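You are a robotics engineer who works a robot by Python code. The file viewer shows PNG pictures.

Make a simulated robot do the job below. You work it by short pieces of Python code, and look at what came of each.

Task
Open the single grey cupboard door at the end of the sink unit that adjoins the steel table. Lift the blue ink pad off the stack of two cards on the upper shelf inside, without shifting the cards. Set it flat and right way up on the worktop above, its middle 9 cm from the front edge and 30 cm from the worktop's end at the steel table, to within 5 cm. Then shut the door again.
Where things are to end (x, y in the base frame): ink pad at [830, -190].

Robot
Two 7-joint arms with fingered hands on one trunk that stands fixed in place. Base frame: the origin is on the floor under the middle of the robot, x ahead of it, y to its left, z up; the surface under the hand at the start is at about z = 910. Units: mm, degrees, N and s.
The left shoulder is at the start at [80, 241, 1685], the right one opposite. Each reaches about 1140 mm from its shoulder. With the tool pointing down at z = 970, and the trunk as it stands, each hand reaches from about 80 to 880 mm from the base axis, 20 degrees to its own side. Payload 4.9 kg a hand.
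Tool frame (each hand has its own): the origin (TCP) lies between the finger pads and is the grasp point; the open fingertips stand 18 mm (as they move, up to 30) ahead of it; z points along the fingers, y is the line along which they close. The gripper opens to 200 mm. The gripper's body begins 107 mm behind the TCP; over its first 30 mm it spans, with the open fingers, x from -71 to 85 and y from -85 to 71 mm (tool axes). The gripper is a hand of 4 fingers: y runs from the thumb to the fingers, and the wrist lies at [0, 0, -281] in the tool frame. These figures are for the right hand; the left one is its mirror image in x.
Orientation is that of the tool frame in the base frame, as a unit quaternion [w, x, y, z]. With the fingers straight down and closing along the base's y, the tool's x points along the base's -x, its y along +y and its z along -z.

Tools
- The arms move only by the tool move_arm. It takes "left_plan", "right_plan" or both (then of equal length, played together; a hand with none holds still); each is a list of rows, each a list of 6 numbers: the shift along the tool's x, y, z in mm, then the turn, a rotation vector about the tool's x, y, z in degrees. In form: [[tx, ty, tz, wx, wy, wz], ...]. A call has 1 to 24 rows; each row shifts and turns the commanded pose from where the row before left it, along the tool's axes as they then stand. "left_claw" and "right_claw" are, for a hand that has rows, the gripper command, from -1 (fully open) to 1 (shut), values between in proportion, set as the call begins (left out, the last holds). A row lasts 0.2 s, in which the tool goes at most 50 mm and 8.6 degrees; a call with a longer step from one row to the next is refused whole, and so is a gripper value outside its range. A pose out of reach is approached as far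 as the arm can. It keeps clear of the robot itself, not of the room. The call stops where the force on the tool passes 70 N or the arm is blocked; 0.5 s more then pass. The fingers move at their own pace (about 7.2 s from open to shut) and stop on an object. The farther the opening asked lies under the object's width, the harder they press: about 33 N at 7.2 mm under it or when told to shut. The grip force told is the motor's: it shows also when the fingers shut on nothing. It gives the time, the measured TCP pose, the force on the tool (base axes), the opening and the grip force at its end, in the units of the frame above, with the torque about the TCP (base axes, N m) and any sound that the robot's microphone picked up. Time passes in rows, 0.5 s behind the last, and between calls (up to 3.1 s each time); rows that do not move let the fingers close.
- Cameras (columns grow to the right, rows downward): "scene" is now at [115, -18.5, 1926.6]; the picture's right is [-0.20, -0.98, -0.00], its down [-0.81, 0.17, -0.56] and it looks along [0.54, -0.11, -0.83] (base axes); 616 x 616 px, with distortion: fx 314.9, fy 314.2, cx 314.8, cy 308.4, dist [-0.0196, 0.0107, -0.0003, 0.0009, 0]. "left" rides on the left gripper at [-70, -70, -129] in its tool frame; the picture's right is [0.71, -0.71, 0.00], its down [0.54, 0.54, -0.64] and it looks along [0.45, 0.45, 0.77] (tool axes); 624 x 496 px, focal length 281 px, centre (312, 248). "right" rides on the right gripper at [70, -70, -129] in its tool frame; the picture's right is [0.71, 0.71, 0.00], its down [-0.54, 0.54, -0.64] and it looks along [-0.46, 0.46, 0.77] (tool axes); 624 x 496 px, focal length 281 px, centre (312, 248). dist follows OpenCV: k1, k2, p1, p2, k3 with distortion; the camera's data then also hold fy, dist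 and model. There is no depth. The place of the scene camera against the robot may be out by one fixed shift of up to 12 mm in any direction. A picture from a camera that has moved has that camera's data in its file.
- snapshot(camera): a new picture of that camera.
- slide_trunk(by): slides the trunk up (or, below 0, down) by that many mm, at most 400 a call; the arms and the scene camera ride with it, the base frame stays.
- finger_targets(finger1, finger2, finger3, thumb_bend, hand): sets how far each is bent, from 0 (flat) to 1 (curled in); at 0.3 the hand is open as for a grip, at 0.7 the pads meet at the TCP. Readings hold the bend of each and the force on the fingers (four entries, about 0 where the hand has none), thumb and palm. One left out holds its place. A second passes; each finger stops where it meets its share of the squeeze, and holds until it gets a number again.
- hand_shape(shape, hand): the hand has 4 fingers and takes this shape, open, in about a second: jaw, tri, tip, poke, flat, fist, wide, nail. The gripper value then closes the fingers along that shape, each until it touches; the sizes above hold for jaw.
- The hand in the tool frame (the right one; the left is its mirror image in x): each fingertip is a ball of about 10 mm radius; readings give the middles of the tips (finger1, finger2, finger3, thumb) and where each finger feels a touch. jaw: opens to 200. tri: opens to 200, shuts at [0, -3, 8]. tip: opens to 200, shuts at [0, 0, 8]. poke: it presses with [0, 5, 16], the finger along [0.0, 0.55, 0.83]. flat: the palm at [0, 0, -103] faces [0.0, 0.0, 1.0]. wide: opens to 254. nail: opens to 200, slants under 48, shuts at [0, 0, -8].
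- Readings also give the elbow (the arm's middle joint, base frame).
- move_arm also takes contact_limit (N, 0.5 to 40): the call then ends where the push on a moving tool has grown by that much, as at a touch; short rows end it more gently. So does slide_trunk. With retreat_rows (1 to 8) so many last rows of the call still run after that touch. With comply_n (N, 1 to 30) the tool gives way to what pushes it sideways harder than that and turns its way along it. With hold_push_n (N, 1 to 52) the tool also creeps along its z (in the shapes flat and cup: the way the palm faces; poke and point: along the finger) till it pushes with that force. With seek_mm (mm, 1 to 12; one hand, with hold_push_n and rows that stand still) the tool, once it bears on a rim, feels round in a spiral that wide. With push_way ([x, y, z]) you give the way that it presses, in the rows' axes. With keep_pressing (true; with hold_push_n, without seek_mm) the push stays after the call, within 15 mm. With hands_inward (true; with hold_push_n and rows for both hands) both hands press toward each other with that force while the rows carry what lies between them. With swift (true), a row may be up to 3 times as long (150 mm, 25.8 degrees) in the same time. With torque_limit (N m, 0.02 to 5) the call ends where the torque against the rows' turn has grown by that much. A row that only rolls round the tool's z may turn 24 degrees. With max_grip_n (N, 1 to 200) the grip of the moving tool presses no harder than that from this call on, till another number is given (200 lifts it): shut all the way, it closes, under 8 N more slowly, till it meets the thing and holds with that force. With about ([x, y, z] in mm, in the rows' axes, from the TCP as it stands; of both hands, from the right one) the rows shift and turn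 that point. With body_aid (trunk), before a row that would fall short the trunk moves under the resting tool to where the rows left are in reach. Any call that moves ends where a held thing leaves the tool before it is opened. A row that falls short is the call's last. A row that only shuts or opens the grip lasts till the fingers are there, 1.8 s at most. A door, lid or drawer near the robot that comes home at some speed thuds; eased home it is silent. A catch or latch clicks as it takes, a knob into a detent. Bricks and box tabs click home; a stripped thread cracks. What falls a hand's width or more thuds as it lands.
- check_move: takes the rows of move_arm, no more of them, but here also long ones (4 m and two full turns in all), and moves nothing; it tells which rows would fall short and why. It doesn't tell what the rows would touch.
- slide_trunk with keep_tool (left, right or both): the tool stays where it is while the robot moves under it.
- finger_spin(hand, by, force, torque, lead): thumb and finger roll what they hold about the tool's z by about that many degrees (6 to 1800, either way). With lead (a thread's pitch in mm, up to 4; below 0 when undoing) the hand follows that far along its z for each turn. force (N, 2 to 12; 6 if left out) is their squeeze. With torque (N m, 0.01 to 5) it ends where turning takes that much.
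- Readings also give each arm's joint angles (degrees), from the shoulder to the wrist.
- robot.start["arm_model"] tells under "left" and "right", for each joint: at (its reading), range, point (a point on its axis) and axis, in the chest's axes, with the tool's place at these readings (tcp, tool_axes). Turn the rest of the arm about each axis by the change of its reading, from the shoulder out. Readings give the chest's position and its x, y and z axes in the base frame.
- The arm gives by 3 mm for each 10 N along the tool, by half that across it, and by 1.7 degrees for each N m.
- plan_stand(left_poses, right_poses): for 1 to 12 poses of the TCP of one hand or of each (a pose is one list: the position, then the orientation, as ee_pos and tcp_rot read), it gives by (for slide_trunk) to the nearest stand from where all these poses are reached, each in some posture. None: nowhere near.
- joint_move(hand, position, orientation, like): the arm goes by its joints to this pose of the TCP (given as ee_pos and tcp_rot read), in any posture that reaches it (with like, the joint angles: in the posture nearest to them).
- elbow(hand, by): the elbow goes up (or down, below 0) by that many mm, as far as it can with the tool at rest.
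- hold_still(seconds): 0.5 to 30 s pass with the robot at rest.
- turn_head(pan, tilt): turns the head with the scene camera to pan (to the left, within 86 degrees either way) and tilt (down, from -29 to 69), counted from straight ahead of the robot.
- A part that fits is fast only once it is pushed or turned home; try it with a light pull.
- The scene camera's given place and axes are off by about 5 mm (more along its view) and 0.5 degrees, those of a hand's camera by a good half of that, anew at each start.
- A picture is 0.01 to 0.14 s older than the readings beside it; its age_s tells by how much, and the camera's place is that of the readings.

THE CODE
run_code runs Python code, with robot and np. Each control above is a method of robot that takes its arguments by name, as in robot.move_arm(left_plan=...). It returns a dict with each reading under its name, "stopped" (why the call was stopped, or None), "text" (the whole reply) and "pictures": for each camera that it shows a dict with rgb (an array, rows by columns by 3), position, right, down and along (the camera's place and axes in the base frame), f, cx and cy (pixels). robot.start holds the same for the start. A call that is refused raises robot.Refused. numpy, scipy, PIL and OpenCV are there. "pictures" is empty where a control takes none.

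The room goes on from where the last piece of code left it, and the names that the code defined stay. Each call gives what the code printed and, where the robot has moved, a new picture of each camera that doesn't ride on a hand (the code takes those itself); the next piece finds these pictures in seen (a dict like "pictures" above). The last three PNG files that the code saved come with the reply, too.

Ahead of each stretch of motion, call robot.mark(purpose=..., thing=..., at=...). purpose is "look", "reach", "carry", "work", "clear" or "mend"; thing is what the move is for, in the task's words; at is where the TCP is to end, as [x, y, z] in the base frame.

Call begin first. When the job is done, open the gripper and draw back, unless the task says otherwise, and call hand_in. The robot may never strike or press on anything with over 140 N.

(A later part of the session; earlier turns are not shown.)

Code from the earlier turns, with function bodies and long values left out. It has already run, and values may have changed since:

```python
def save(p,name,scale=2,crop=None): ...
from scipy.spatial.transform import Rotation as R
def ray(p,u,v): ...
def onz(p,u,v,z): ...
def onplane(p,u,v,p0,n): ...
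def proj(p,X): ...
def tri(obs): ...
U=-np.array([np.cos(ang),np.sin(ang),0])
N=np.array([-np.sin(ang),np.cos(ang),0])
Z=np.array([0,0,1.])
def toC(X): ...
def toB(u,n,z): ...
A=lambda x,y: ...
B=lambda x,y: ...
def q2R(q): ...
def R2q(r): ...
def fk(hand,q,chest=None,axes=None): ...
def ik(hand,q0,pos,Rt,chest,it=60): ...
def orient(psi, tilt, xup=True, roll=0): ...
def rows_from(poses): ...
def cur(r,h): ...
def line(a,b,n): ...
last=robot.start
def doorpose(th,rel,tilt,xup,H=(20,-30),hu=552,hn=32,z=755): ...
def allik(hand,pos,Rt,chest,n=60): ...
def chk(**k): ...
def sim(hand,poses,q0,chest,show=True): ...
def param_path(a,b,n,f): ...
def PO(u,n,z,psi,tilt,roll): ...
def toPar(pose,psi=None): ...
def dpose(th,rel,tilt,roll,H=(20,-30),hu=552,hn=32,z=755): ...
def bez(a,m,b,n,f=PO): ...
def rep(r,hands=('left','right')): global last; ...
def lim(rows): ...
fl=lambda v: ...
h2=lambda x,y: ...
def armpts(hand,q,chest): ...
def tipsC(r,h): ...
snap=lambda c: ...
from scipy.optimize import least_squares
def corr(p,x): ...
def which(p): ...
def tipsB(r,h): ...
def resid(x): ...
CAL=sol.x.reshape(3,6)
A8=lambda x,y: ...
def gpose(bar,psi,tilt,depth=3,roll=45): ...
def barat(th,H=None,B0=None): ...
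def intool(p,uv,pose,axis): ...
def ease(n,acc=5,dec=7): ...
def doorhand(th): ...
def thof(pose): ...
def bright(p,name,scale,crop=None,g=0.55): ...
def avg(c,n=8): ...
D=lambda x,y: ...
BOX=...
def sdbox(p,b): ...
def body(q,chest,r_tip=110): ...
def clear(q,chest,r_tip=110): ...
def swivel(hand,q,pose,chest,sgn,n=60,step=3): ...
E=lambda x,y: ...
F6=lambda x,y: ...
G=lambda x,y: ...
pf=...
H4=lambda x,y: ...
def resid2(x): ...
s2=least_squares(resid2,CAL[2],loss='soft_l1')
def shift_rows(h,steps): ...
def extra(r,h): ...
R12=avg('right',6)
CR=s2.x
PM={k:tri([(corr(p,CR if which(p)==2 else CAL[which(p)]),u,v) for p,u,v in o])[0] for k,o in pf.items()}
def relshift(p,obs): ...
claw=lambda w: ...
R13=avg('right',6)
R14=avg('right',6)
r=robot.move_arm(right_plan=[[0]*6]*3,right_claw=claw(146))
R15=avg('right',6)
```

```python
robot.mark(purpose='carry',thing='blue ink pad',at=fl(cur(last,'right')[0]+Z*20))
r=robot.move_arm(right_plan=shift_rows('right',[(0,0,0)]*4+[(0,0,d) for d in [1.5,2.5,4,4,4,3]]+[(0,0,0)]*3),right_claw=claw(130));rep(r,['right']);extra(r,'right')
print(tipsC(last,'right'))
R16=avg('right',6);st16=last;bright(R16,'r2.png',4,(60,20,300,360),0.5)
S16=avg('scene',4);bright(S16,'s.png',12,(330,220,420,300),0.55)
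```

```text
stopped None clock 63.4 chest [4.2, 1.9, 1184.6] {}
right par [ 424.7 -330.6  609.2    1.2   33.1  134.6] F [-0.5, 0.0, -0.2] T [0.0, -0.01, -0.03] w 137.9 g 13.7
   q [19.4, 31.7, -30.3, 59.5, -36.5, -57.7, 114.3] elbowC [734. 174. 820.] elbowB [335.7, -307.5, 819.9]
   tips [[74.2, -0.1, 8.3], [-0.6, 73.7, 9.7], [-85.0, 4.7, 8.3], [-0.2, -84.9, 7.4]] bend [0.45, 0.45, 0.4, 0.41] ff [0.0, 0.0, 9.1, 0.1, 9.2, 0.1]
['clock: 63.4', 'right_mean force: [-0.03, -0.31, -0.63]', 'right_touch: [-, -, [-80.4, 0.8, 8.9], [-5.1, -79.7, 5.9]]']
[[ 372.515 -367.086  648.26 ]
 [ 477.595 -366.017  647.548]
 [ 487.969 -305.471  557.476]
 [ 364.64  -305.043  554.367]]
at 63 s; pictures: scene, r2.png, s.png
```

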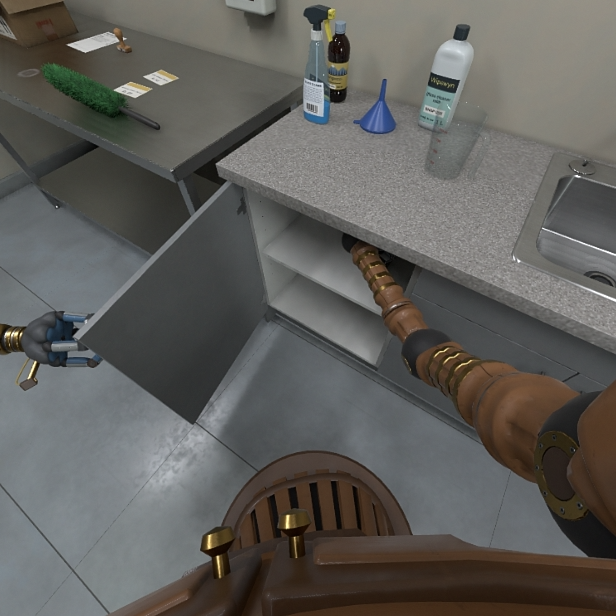

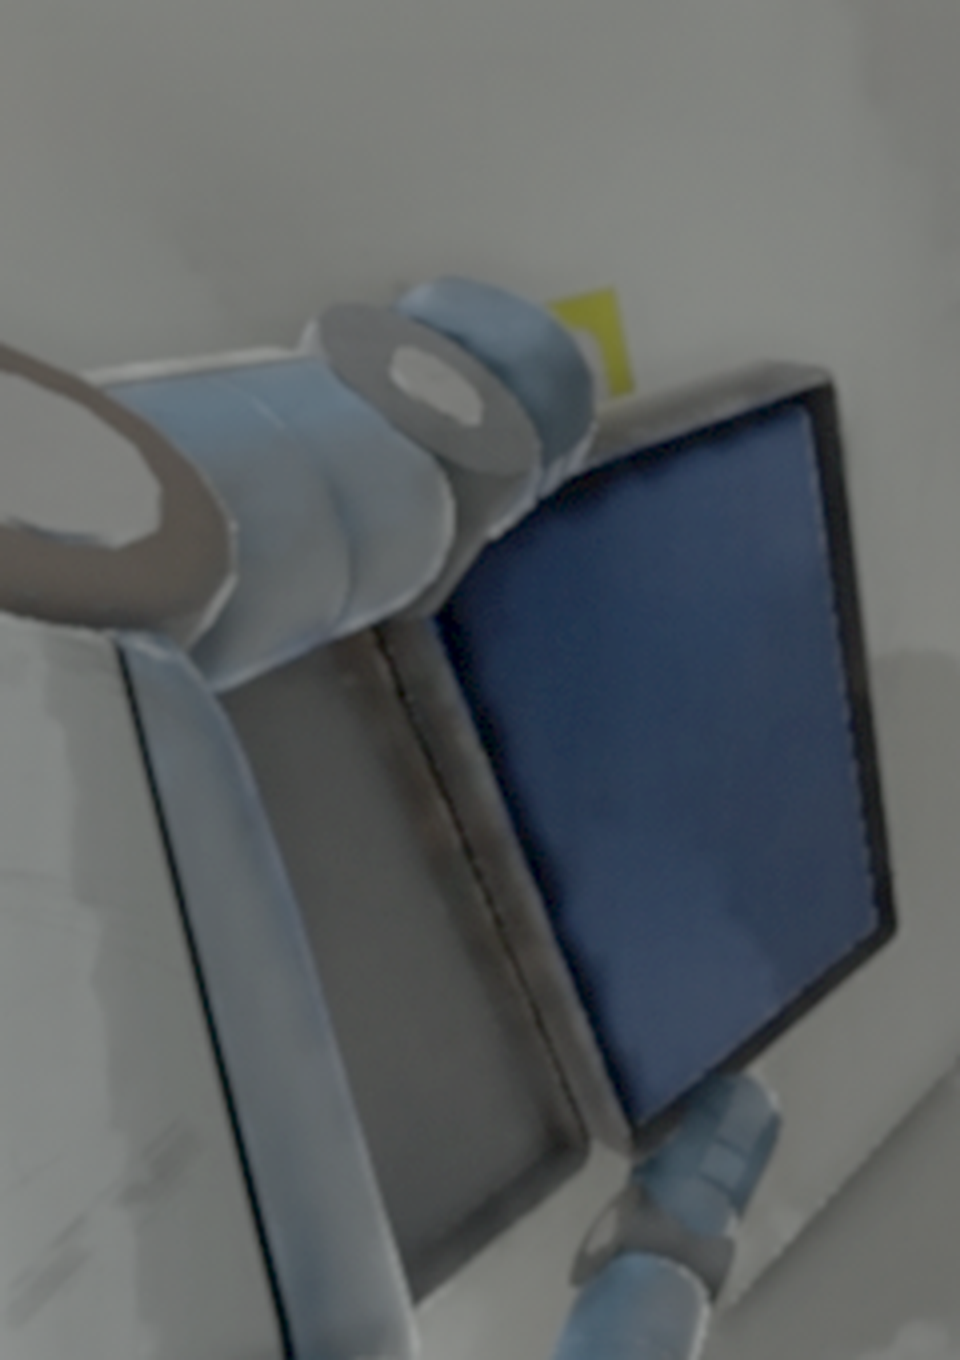

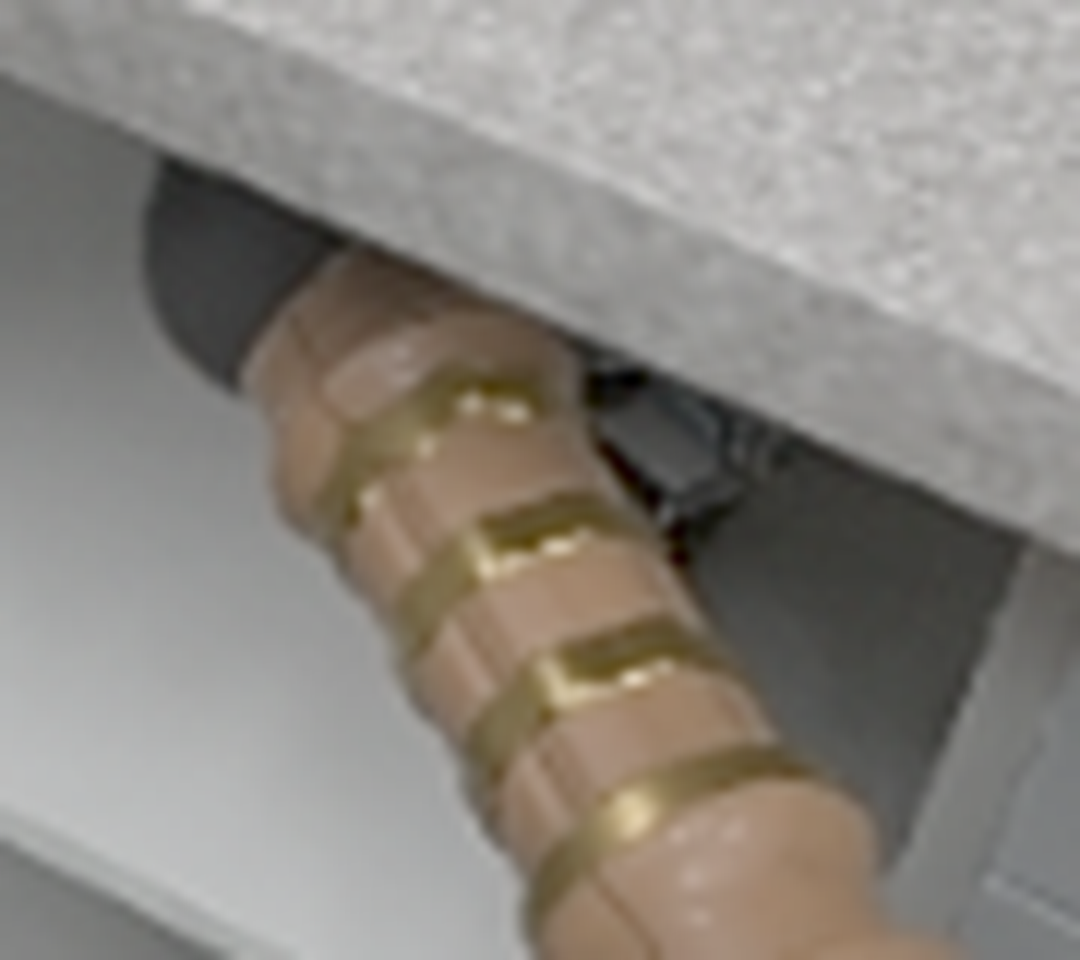

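```python
PC=toB(424.6,-304,530)
def padpose(p,obs,t0=(0,0,20)):
    pc=corr(p,CR)
    def f(x):
        Rr_=R.from_rotvec(np.radians(U*x[3]+N*x[4]+Z*x[5]))
        return np.concatenate([proj(pc,PC+Rr_.apply(PM[k]-PC)+U*x[0]+N*x[1]+Z*x[2])[0]-np.array(H4(*xy)) for k,xy in obs.items()])
    s=least_squares(f,np.r_[t0,0,0,0]);return s.x.round(1),s.fun.round(1)
print(padpose(R13,{'tBL':(793,359),'tBR':(856,918),'tFR':(592,1144),'blueBL':(764,385),'blueFR':(597,1110)}))
print(padpose(R16,{'tBL':(835,380),'tBR':(898,937),'tFR':(634,1160),'blueBL':(806,403),'blueFR':(638,1127)}))
from scipy.interpolate import splprep,splev,BSpline
def spline(ctrl,n,acc=4,dec=5,w=(1,1,1,4,4,4)):
    c=np.array(ctrl,float);k=min(3,len(c)-1);t=np.r_[[0]*k,np.linspace(0,1,len(c)-k+1),[1]*k]
    pts=BSpline(t,c,k)(np.linspace(0,1,600));s=np.r_[0,np.cumsum(np.linalg.norm(np.diff(pts*np.array(w),axis=0),axis=1))]
    return [np.array([np.interp(x*s[-1],s,pts[:,j]) for j in range(6)]) for x in ease(n,acc,dec)],s[-1]
a=toPar(cur(last,'right'))
ctrl=[a,(424,-260,622,1,33,135),(415,-40,625,1,33,135),(400,135,660,-4,33,135),(370,150,850,-8,33,135),(340,140,1030,-6,33,135),(320,-20,1045,0,33,135),(307,-130,1035,1,33,135),(306,-130,1003,1,33,135)]
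pars,Ls=spline(ctrl,36);print(Ls)
ps=[PO(*x) for x in pars];ps[0]=cur(last,'right');print(lim(rows_from(ps)))
print(chk(right_plan=rows_from(ps[::2])))
CH=np.array(last['chest position'])
padpts=np.array([toB(u,n,z) for u in (370,482) for n in (-215,-290,-360) for z in (538,558)])
pt_=cur(last,'right');padT=pt_[1].inv().apply(padpts-pt_[0])
qs=sim('right',ps,last['right_joint angles'],CH,False)
for q,p_ in list(zip(qs,ps))[::2]:
    pp=toC(p_[0]+p_[1].apply(padT))
    cl=clear(q,CH,85);kmin=min(cl,key=lambda k:cl[k][0])
    print(toPar(p_)[:3].round(0),q.round(0),toC(fk('right',q,CH)[2][3]).round(0),kmin,cl[kmin],'pad',int(min(sdbox(pp,b).min() for b in BOX.values())))
```

```text
(array([ 1.2,  0.1, -1.2,  0.4,  0.4, -0. ]), array([-0.6, -0.7, -0. ,  0.1, -0.6, -0.2,  0.6,  0.7,  0.6,  0.1]))
(array([ 4.3, -3.4, 22.2,  2. ,  2.8, -1.1]), array([-0.6, -1. , -0.1,  0.2, -0.7, -0.1,  0.6,  1. ,  0.8, -0. ]))
1064.7945380864167
(np.float64(33.7), np.float64(1.2))
every row is in reach
[ 425. -331.  609.] [ 19.  32. -30.  58. -36. -57. 115.] [730. 172. 827.] shelf (26, 'finger') pad 20
[ 424. -312.  612.] [ 19.  30. -31.  62. -37. -59. 114.] [737. 185. 817.] shelf (29, 'finger') pad 22
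[ 423. -260.  618.] [ 19.  24. -32.  71. -38. -64. 112.] [753. 220. 793.] top (35, 'wrist') pad 28
[ 421. -193.  623.] [ 18.  18. -33.  81. -41. -69. 112.] [769. 262. 771.] shelf (39, 'finger') pad 32
[ 418. -126.  626.] [ 17.  13. -35.  88. -44. -74. 113.] [783. 301. 757.] shelf (43, 'finger') pad 36
[414. -59. 631.] [ 14.   8. -37.  94. -48. -78. 114.] [795. 336. 747.] shelf (58, 'finger') pad 41
[410.   8. 639.] [ 12.   4. -39.  99. -51. -82. 115.] [807. 365. 742.] shelf (112, 'finger') pad 67
[404.  71. 658.] [  8.   2. -42. 104. -53. -88. 115.] [815. 385. 740.] worktop (126, 'finger') pad 128
[394. 120. 702.] [  5.   3. -45. 110. -54. -95. 112.] [810. 386. 740.] worktop (128, 'finger') pad 191
[384. 140. 765.] [   2.    7.  -47.  115.  -53. -103.  107.] [786. 363. 746.] worktop (96, 'finger') pad 183
[373. 145. 831.] [  -0.   14.  -47.  119.  -51. -112.  102.] [746. 330. 759.] worktop (86, 'finger') pad 136
[362. 145. 897.] [ -17.   19.  -29.  121.  -54. -115.   93.] [698. 338. 774.] worktop (91, 'finger') pad 106
[350. 135. 963.] [ -33.   25.  -10.  121.  -60. -115.   83.] [643. 363. 798.] worktop (121, 'finger') pad 95
[ 338.   99. 1016.] [ -34.   32.   -4.  118.  -61. -114.   77.] [596. 354. 830.] worktop (118, 'finger') pad 70
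[ 327.   37. 1037.] [ -30.   37.   -1.  113.  -58. -111.   76.] [574. 326. 853.] worktop (82, 'finger') pad 55
[ 319.  -29. 1040.] [ -26.   40.    1.  107.  -55. -107.   77.] [565. 299. 870.] worktop (65, 'finger') pad 58
[ 311.  -92. 1034.] [ -22.   42.    3.  100.  -53. -102.   78.] [560. 274. 884.] worktop (59, 'finger') pad 52
[ 307. -126. 1016.] [-20.  43.   4.  96. -51. -98.  80.] [564. 263. 885.] worktop (41, 'finger') pad 34
[ 306. -130. 1003.] [-20.  42.   4.  96. -51. -97.  81.] [568. 264. 880.] worktop (28, 'finger') pad 21
at 63 s; pictures: scene
```

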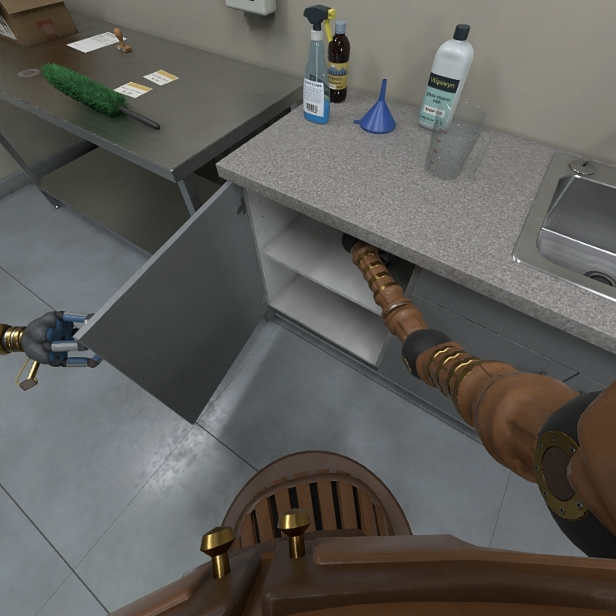

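```python
PLACE=(302,-127,982)
robot.mark(purpose='carry',thing='blue ink pad',at=fl(toB(*PLACE)))
pars,Ls=spline([a,(424,-280,622,1,33,135),(421,-140,624,0,33,135),(414,-10,636,-6,33,135)],13,4,3)
ps=[PO(*x) for x in pars];ps[0]=cur(last,'right');rows=rows_from(ps);print(lim(rows))
r=robot.move_arm(right_plan=rows);rep(r);extra(r,'right')
R17=avg('right',4);S17=avg('scene',4);st17=last
bright(R17,'r.png',2,None,0.6);bright(S17,'s.png',6,(280,220,440,380),0.7)
```

```text
(np.float64(33.7), np.float64(1.1))
stopped None clock 66.5 chest [4.0, 1.9, 1183.8] {}
left par [ 83.5 501.4 741.4  50.8  11.6  45.3] F [2.4, -0.8, 0.4] T [0.01, -0.04, -0.04] w 12.4 g 32.6
   q [-101.8, -50.6, 94.0, 68.3, 127.5, -100.3, -58.9] elbowC [208. 898. 905.] elbowB [191.6, 576.2, 905.2]
   tips [[-2.9, 0.4, 4.0], [7.9, 8.0, 4.9], [9.8, -5.2, 5.8], [0.5, -12.2, 3.9]] bend [0.73, 0.71, 0.71, 0.67] ff [0.0, 0.0, 0.0, 0.1, 0.1, 0.0]
right par [415.1 -10.4 637.4  -6.5  32.9 135.4] F [-0.3, -0.2, -0.8] T [0.0, 0.01, -0.01] w 130.2 g 12.7
   q [12.6, 1.0, -35.6, 102.2, -49.4, -74.4, 108.3] elbowC [823. 381. 742.] elbowB [126.1, -224.8, 742.4]
   tips [[63.8, 0.2, 7.5], [-0.4, 62.8, 6.7], [-82.6, 8.1, 7.9], [-0.1, -82.5, 7.8]] bend [0.49, 0.49, 0.41, 0.42] ff [0.0, 0.1, 18.2, 0.0, 18.2, 0.0]
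['clock: 66.5', 'right_touch: [-, -, [-78.1, 3.4, 7.8], [-3.4, -78.4, 6.3]]']
at 67 s; pictures: scene, r.png, s.png
```

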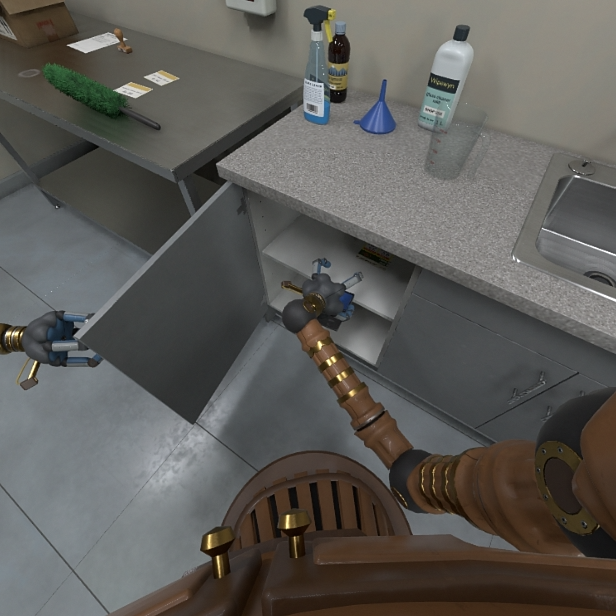

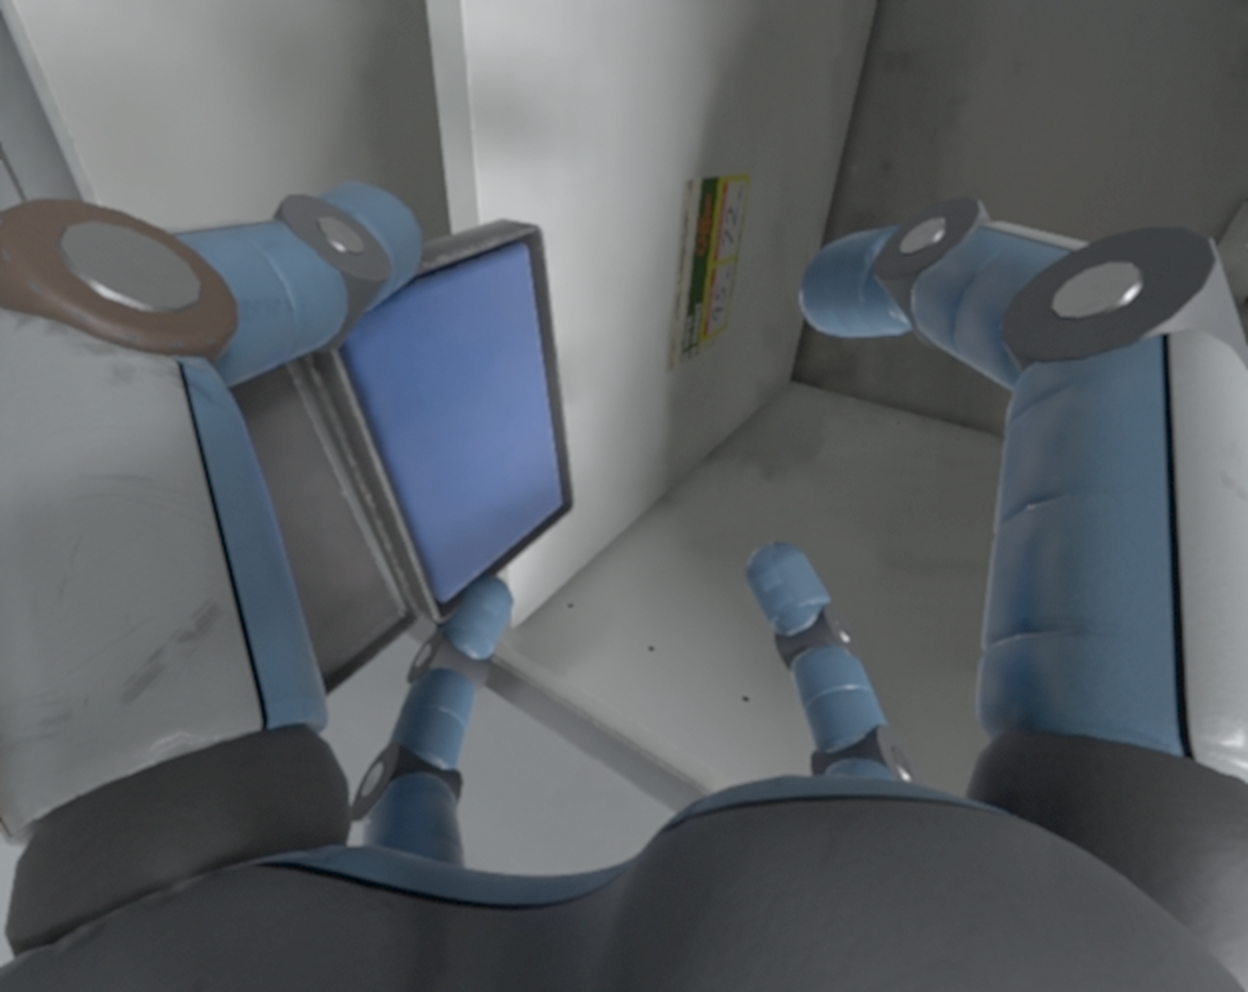

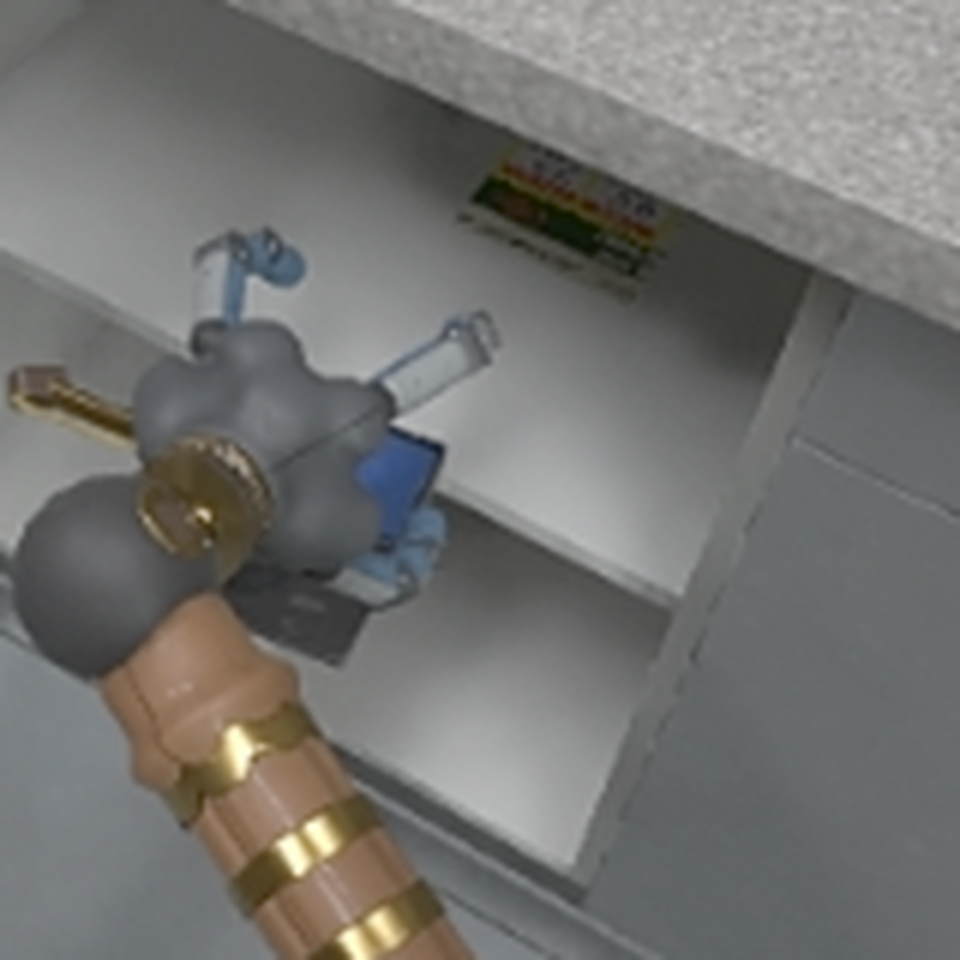

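```python
print('cards predicted',proj(corr(R17,CR),[PM['cardFL'],PM['gy'],PM['g']])*2+1,'seen (751,176),(720,177),(702,179)')
to4=lambda x,y:((x/2-60)*4,(y/2-20)*4)
x17,e=padpose(R17,{'tBL':to4(541,230),'tBR':to4(574,508),'tFR':to4(443,620),'blueBL':to4(526,243),'blueFR':to4(443,604)},(0,320,50));print(x17,e)
a=toPar(cur(last,'right'))
ctrl=[a,(405,110,650,-12,33,135),(380,135,830,-20,33,135),(345,130,1025,-16,33,135),(320,-20,1035,-4,33,135),(303,-123,1030,1,33,135),(302,-123,997,1,33,135)]
pars,Ls=spline(ctrl,24,3,5)
ps=[PO(*x) for x in pars];ps[0]=cur(last,'right');rows=rows_from(ps);c=chk(right_plan=rows);print(lim(rows),c)
qs=sim('right',ps,last['right_joint angles'],CH,False)
mins=[]
for q,p_ in list(zip(qs,ps)):
    pp=toC(p_[0]+p_[1].apply(padT));cl=clear(q,CH,85)
    mins.append((min(v[0] for v in cl.values()),int(min(sdbox(pp,b).min() for b in BOX.values())),int(q[5])))
print(mins)
if 'every' in c and min(min(m[:2]) for m in mins)>12:
    r=robot.move_arm(right_plan=rows);rep(r);extra(r,'right');print(tipsC(last,'right'))
    R18=avg('right',4);S18=avg('scene',4);st18=last
    bright(R18,'r.png',4,(60,20,300,360),0.8);save(S18,'s.png',6,(230,80,410,260))
```

```text
cards predicted [[748.746 171.881]
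 [718.912 175.423]
 [701.76  177.448]] seen (751,176),(720,177),(702,179)
[ -3.5 318.2  50.    3.1   1.8   7.2] [-0.7 -0.7 -0.1  0.1 -1.2  0.   0.7  0.7  1.3 -0.1]
(np.float64(35.5), np.float64(2.6)) every row is in reach
[(91, 52, -73), (97, 56, -74), (113, 69, -74), (117, 95, -76), (112, 128, -78), (106, 161, -80), (99, 192, -84), (79, 176, -88), (63, 147, -93), (59, 120, -98), (61, 98, -103), (68, 83, -109), (86, 78, -114), (108, 72, -114), (106, 59, -114), (92, 48, -114), (76, 45, -113), (62, 49, -111), (57, 50, -109), (56, 50, -107), (53, 47, -105), (46, 40, -103), (35, 28, -101), (25, 18, -100), (22, 15, -100)]
stopped None clock 72.7 chest [3.9, 2.1, 1184.3] {}
left par [ 83.4 501.4 741.4  50.8  11.6  45.3] F [2.5, -0.9, 0.4] T [-0.01, -0.03, -0.02] w 12.4 g 33.0
   q [-101.6, -50.6, 93.9, 68.6, 127.5, -100.3, -58.7] elbowC [210. 896. 903.] elbowB [191.6, 573.4, 902.9]
   tips [[-2.9, 0.4, 4.0], [7.9, 8.0, 4.9], [9.8, -5.2, 5.8], [0.5, -12.2, 3.9]] bend [0.73, 0.71, 0.71, 0.67] ff [0.0, 0.0, 0.0, 0.0, 0.1, 0.1]
right par [ 298.1 -122.7  997.5    1.7   33.   134.5] F [0.2, -0.4, -0.5] T [-0.01, -0.01, 0.04] w 133.3 g 4.7
   q [-23.2, 41.6, 6.8, 96.0, -53.2, -96.1, 80.9] elbowC [566. 279. 880.] elbowB [379.4, -114.5, 880.4]
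   tips [[68.1, 0.1, 7.7], [-0.5, 69.0, 8.1], [-84.4, 7.4, 8.8], [0.5, -84.2, 6.7]] bend [0.47, 0.47, 0.4, 0.42] ff [0.1, 0.0, 11.6, 0.1, 11.7, 0.0]
['clock: 72.7', 'right_touch: [-, -, [-79.0, 2.6, 7.7], [-5.2, -79.0, 6.1]]']
[[ 250.622 -156.593 1033.419]
 [ 347.828 -154.618 1034.058]
 [ 362.814  -98.791  947.496]
 [ 237.963  -97.565  943.793]]
at 73 s; pictures: scene, r.png, s.png
```

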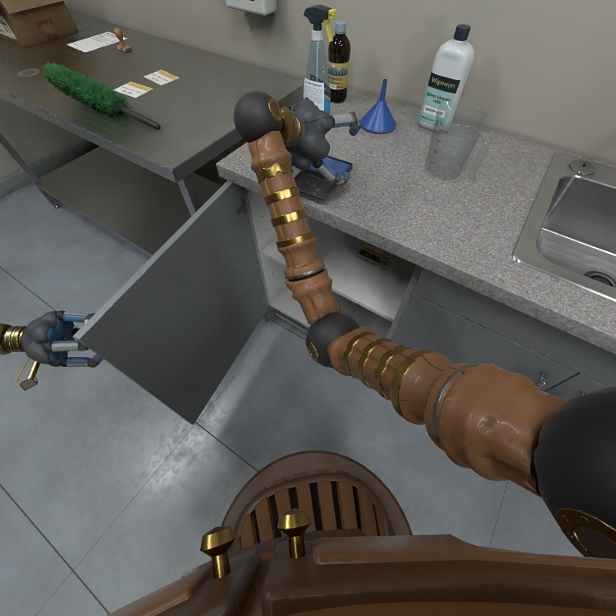

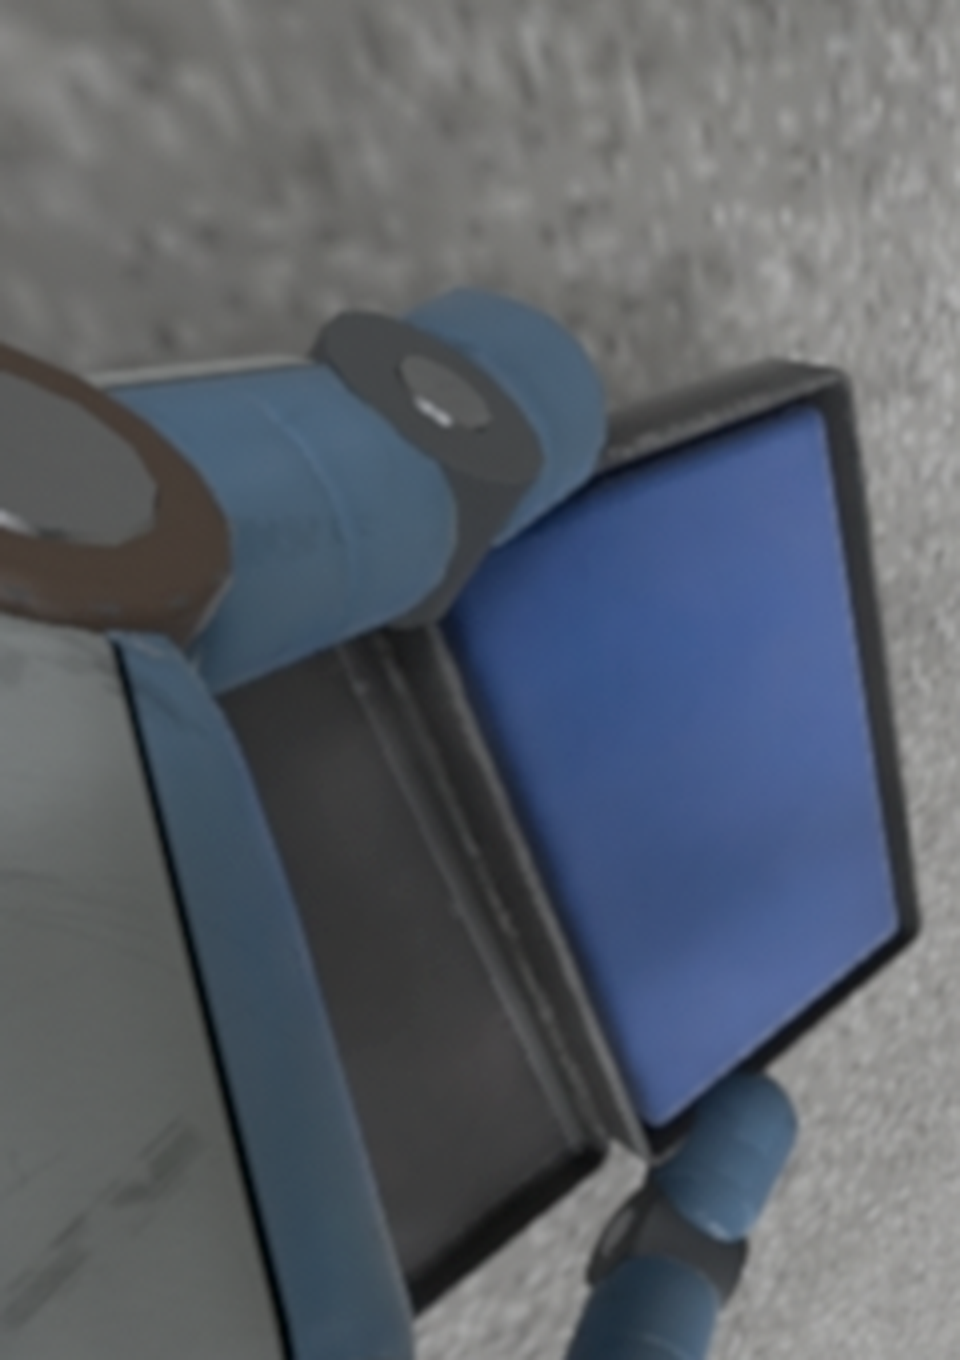

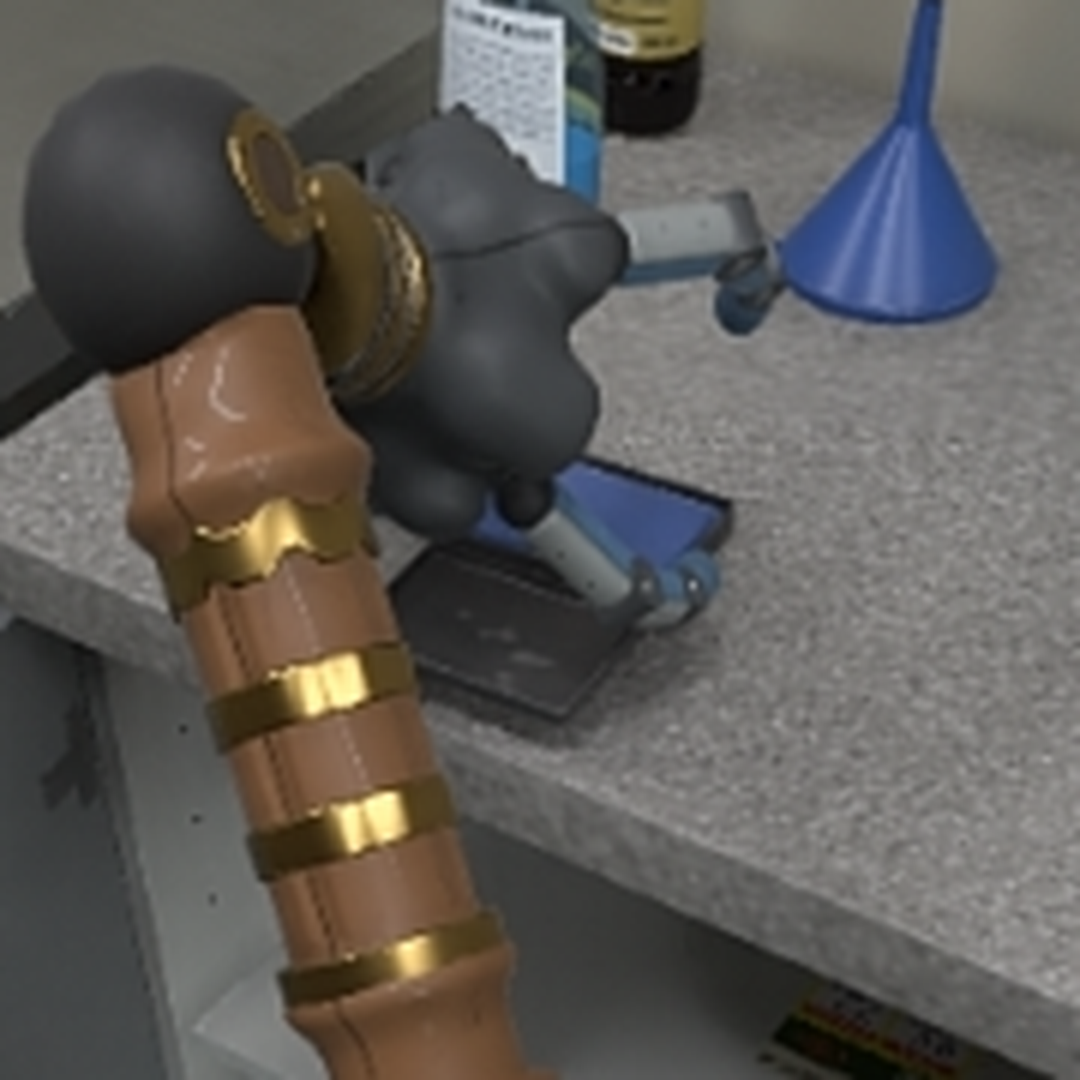

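```python
x18,e=padpose(R18,{'tBL':(850,380),'tBR':(920,935),'tFR':(652,1163),'blueBL':(820,406),'blueFR':(655,1130)},(-120,200,410));print(x18,e)
print('whole middle',toC(PC)[:2]+x18[:2]+[0,19],'tray middle',toC(PC)[:2]+x18[:2]+[0,-17])
a=toPar(cur(last,'right'));b=a+[4,-1,-11,0,1.5*np.sign(x18[3])*0+0,0]
# level the pad: undo most of its measured tilt
rv=-np.radians(U*x18[3]+N*x18[4])*0.75
p0,r0=cur(last,'right');piv=tipsB(last,'right')[2:].mean(0);Rl=R.from_rotvec(rv)
p1=piv+Rl.apply(p0-piv)+U*4-Z*10;r1=Rl*r0;print(toPar((p1,r1)))
ps=line((p0,r0),(p1,r1),3)+[(p1-Z*1.2*k,r1) for k in range(1,17)]
r=robot.move_arm(right_plan=rows_from(ps),contact_limit=2.5);rep(r,['right']);extra(r,'right');print(tipsC(last,'right'))
R19=avg('right',4);S19=avg('scene',4);st19=last
bright(R19,'r.png',4,(60,20,300,360),0.8);save(S19,'s.png',10,(280,130,380,230))
```

```text
[-120.9  205.4  411.5    4.6    2.1    1.4] [-0.6 -0.9 -0.1  0.1 -0.9 -0.1  0.6  0.9  0.9  0.1]
whole middle [303.7 -79.6] tray middle [ 303.7 -115.6]
[ 303.531 -125.757  985.974    0.647   36.473  136.353]
stopped stopped in row 15 (right hand): the force on the tool changed by as much as was asked; the commanded pose now lies on the row's line, as far along as the tool got clock 76.1 chest [3.9, 2.1, 1184.2] {}
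right par [ 307.1 -126.1  974.2    0.1   36.1  137. ] F [0.4, -0.2, -0.5] T [-0.03, -0.01, 0.02] w 128.2 g 12.8
   q [-23.2, 40.4, 8.8, 96.9, -50.1, -96.4, 81.7] elbowC [571. 274. 868.] elbowB [379.2, -121.3, 868.3]
   tips [[58.5, -0.2, 7.2], [0.1, 58.7, 6.7], [-81.6, 8.1, 7.9], [-0.1, -83.2, 8.9]] bend [0.51, 0.51, 0.41, 0.42] ff [0.0, 0.0, 19.5, 0.0, 19.4, 0.1]
['clock: 76.1', 'right_touch: [-, -, [-77.9, 3.9, 7.2], [-4.3, -77.8, 5.8]]', "stopped in row 15 (right hand): the force on the tool changed by as much as was asked; the commanded pose now lies on the row's line, as far along as the tool got"]
[[ 267.13  -157.144 1004.378]
 [ 350.033 -155.08  1002.651]
 [ 368.667 -100.416  925.831]
 [ 246.312  -99.891  923.048]]
at 76 s; pictures: scene, r.png, s.png
```

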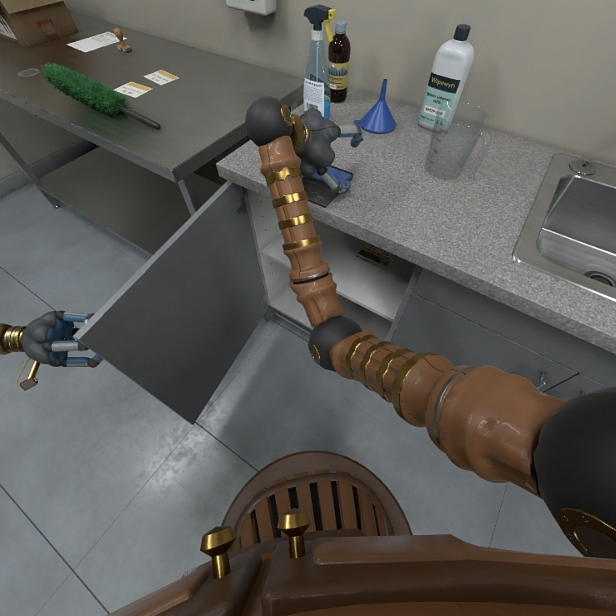

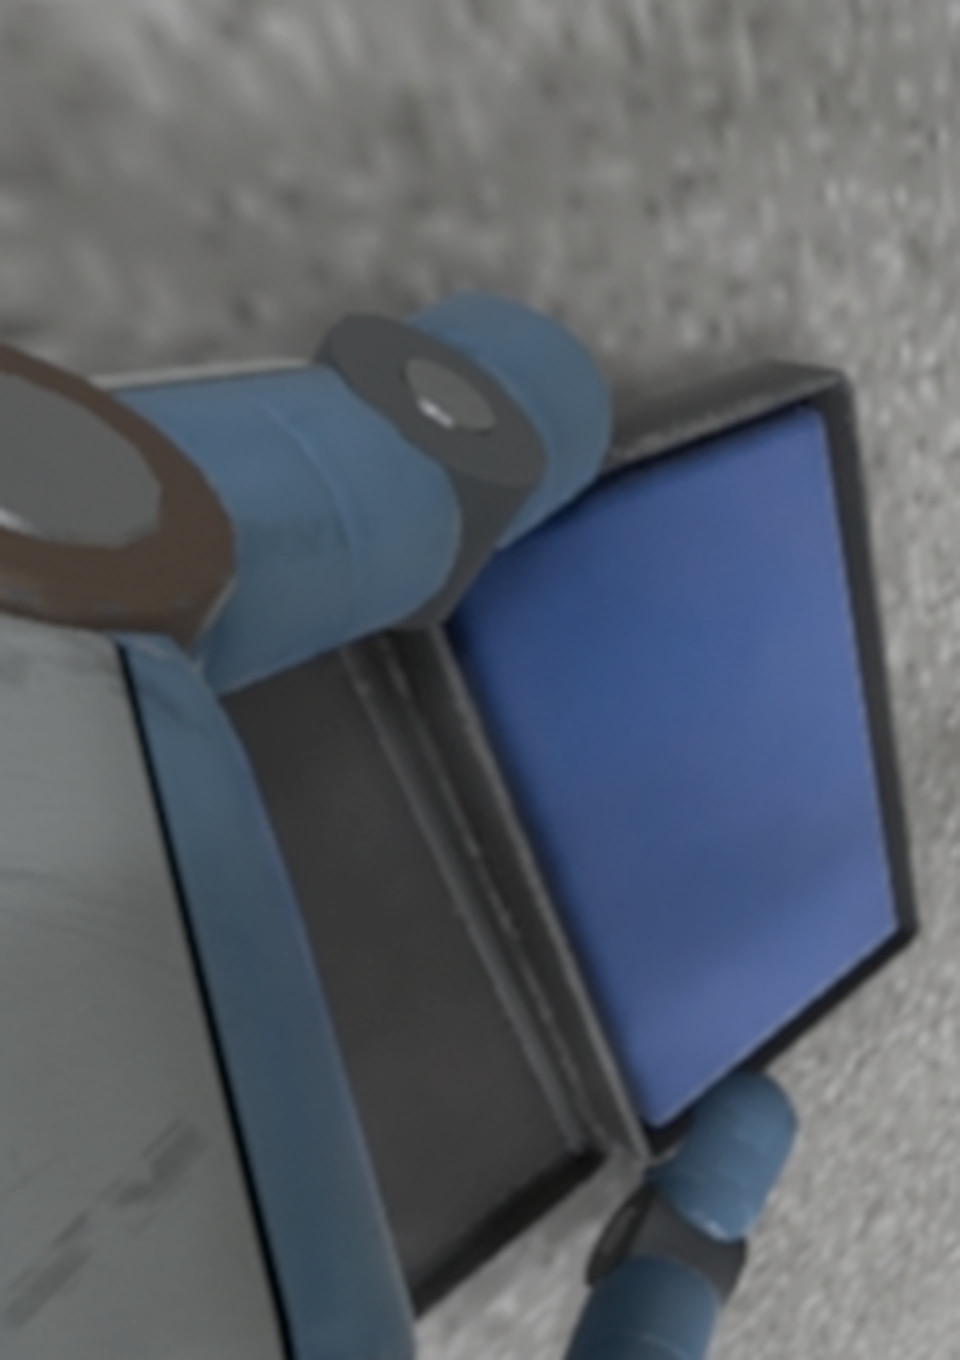

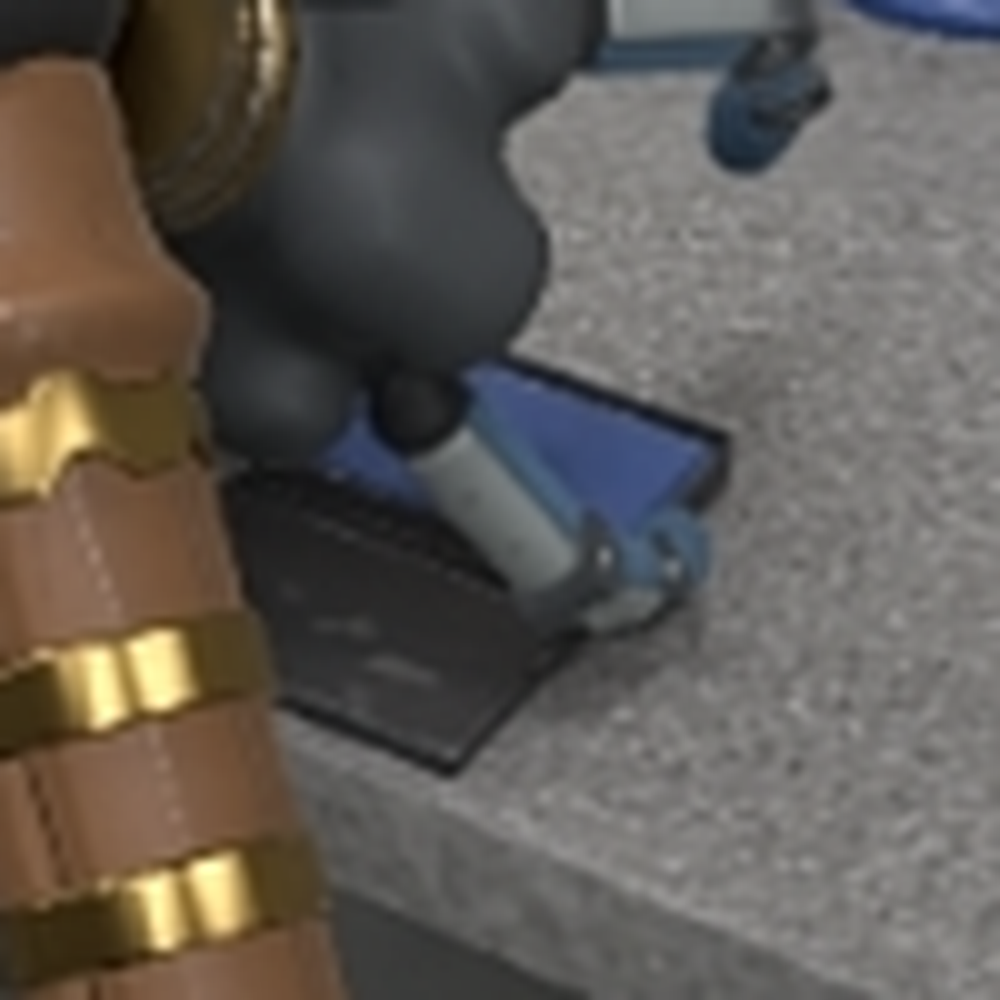

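```python
robot.mark(purpose='clear',thing='blue ink pad',at=fl(cur(last,'right')[0]+Z*12))
r=robot.move_arm(right_plan=shift_rows('right',[(0,0,d) for d in [0]*2+[0.5]*8+[1.3]*3+[1.6]*2]),right_claw=claw(174));rep(r,['right']);extra(r,'right');print(tipsC(last,'right'))
R20=avg('right',4);S20=avg('scene',4)
bright(R20,'r.png',4,(60,20,300,360),0.8);save(S20,'s.png',10,(280,130,380,230))
```

```text
stopped stopped in row 7 (left hand): the held thing left the tool; the commanded pose is now the measured one clock 79.5 chest [3.5, 2.1, 1184.3] {}
right par [ 307.6 -126.7  979.5    0.1   36.3  136.8] F [-0.3, -0.1, 3.4] T [0.02, 0.07, 0.06] w 169.0 g 0.6
   q [-23.2, 40.9, 8.7, 96.9, -50.2, -96.8, 81.3] elbowC [571. 275. 873.] elbowB [378.6, -120.2, 872.6]
   tips [[95.0, -0.2, 8.2], [0.3, 94.3, 9.2], [-91.0, 1.1, 9.4], [0.2, -95.7, 8.4]] bend [0.36, 0.36, 0.37, 0.37] ff [0.0, 0.0, 2.0, 0.0, 1.5, 0.0]
['clock: 79.5', 'right_touch: [-, -, [-96.2, -3.6, 20.4], [-6.2, -102.6, 17.7]]', 'stopped in row 7 (left hand): the held thing left the tool; the commanded pose is now the measured one']
[[ 242.523 -174.342 1030.392]
 [ 376.231 -172.202 1026.259]
 [ 370.542  -95.264  921.044]
 [ 237.546  -94.961  921.851]]
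at 80 s; pictures: scene, r.png, s.png
```

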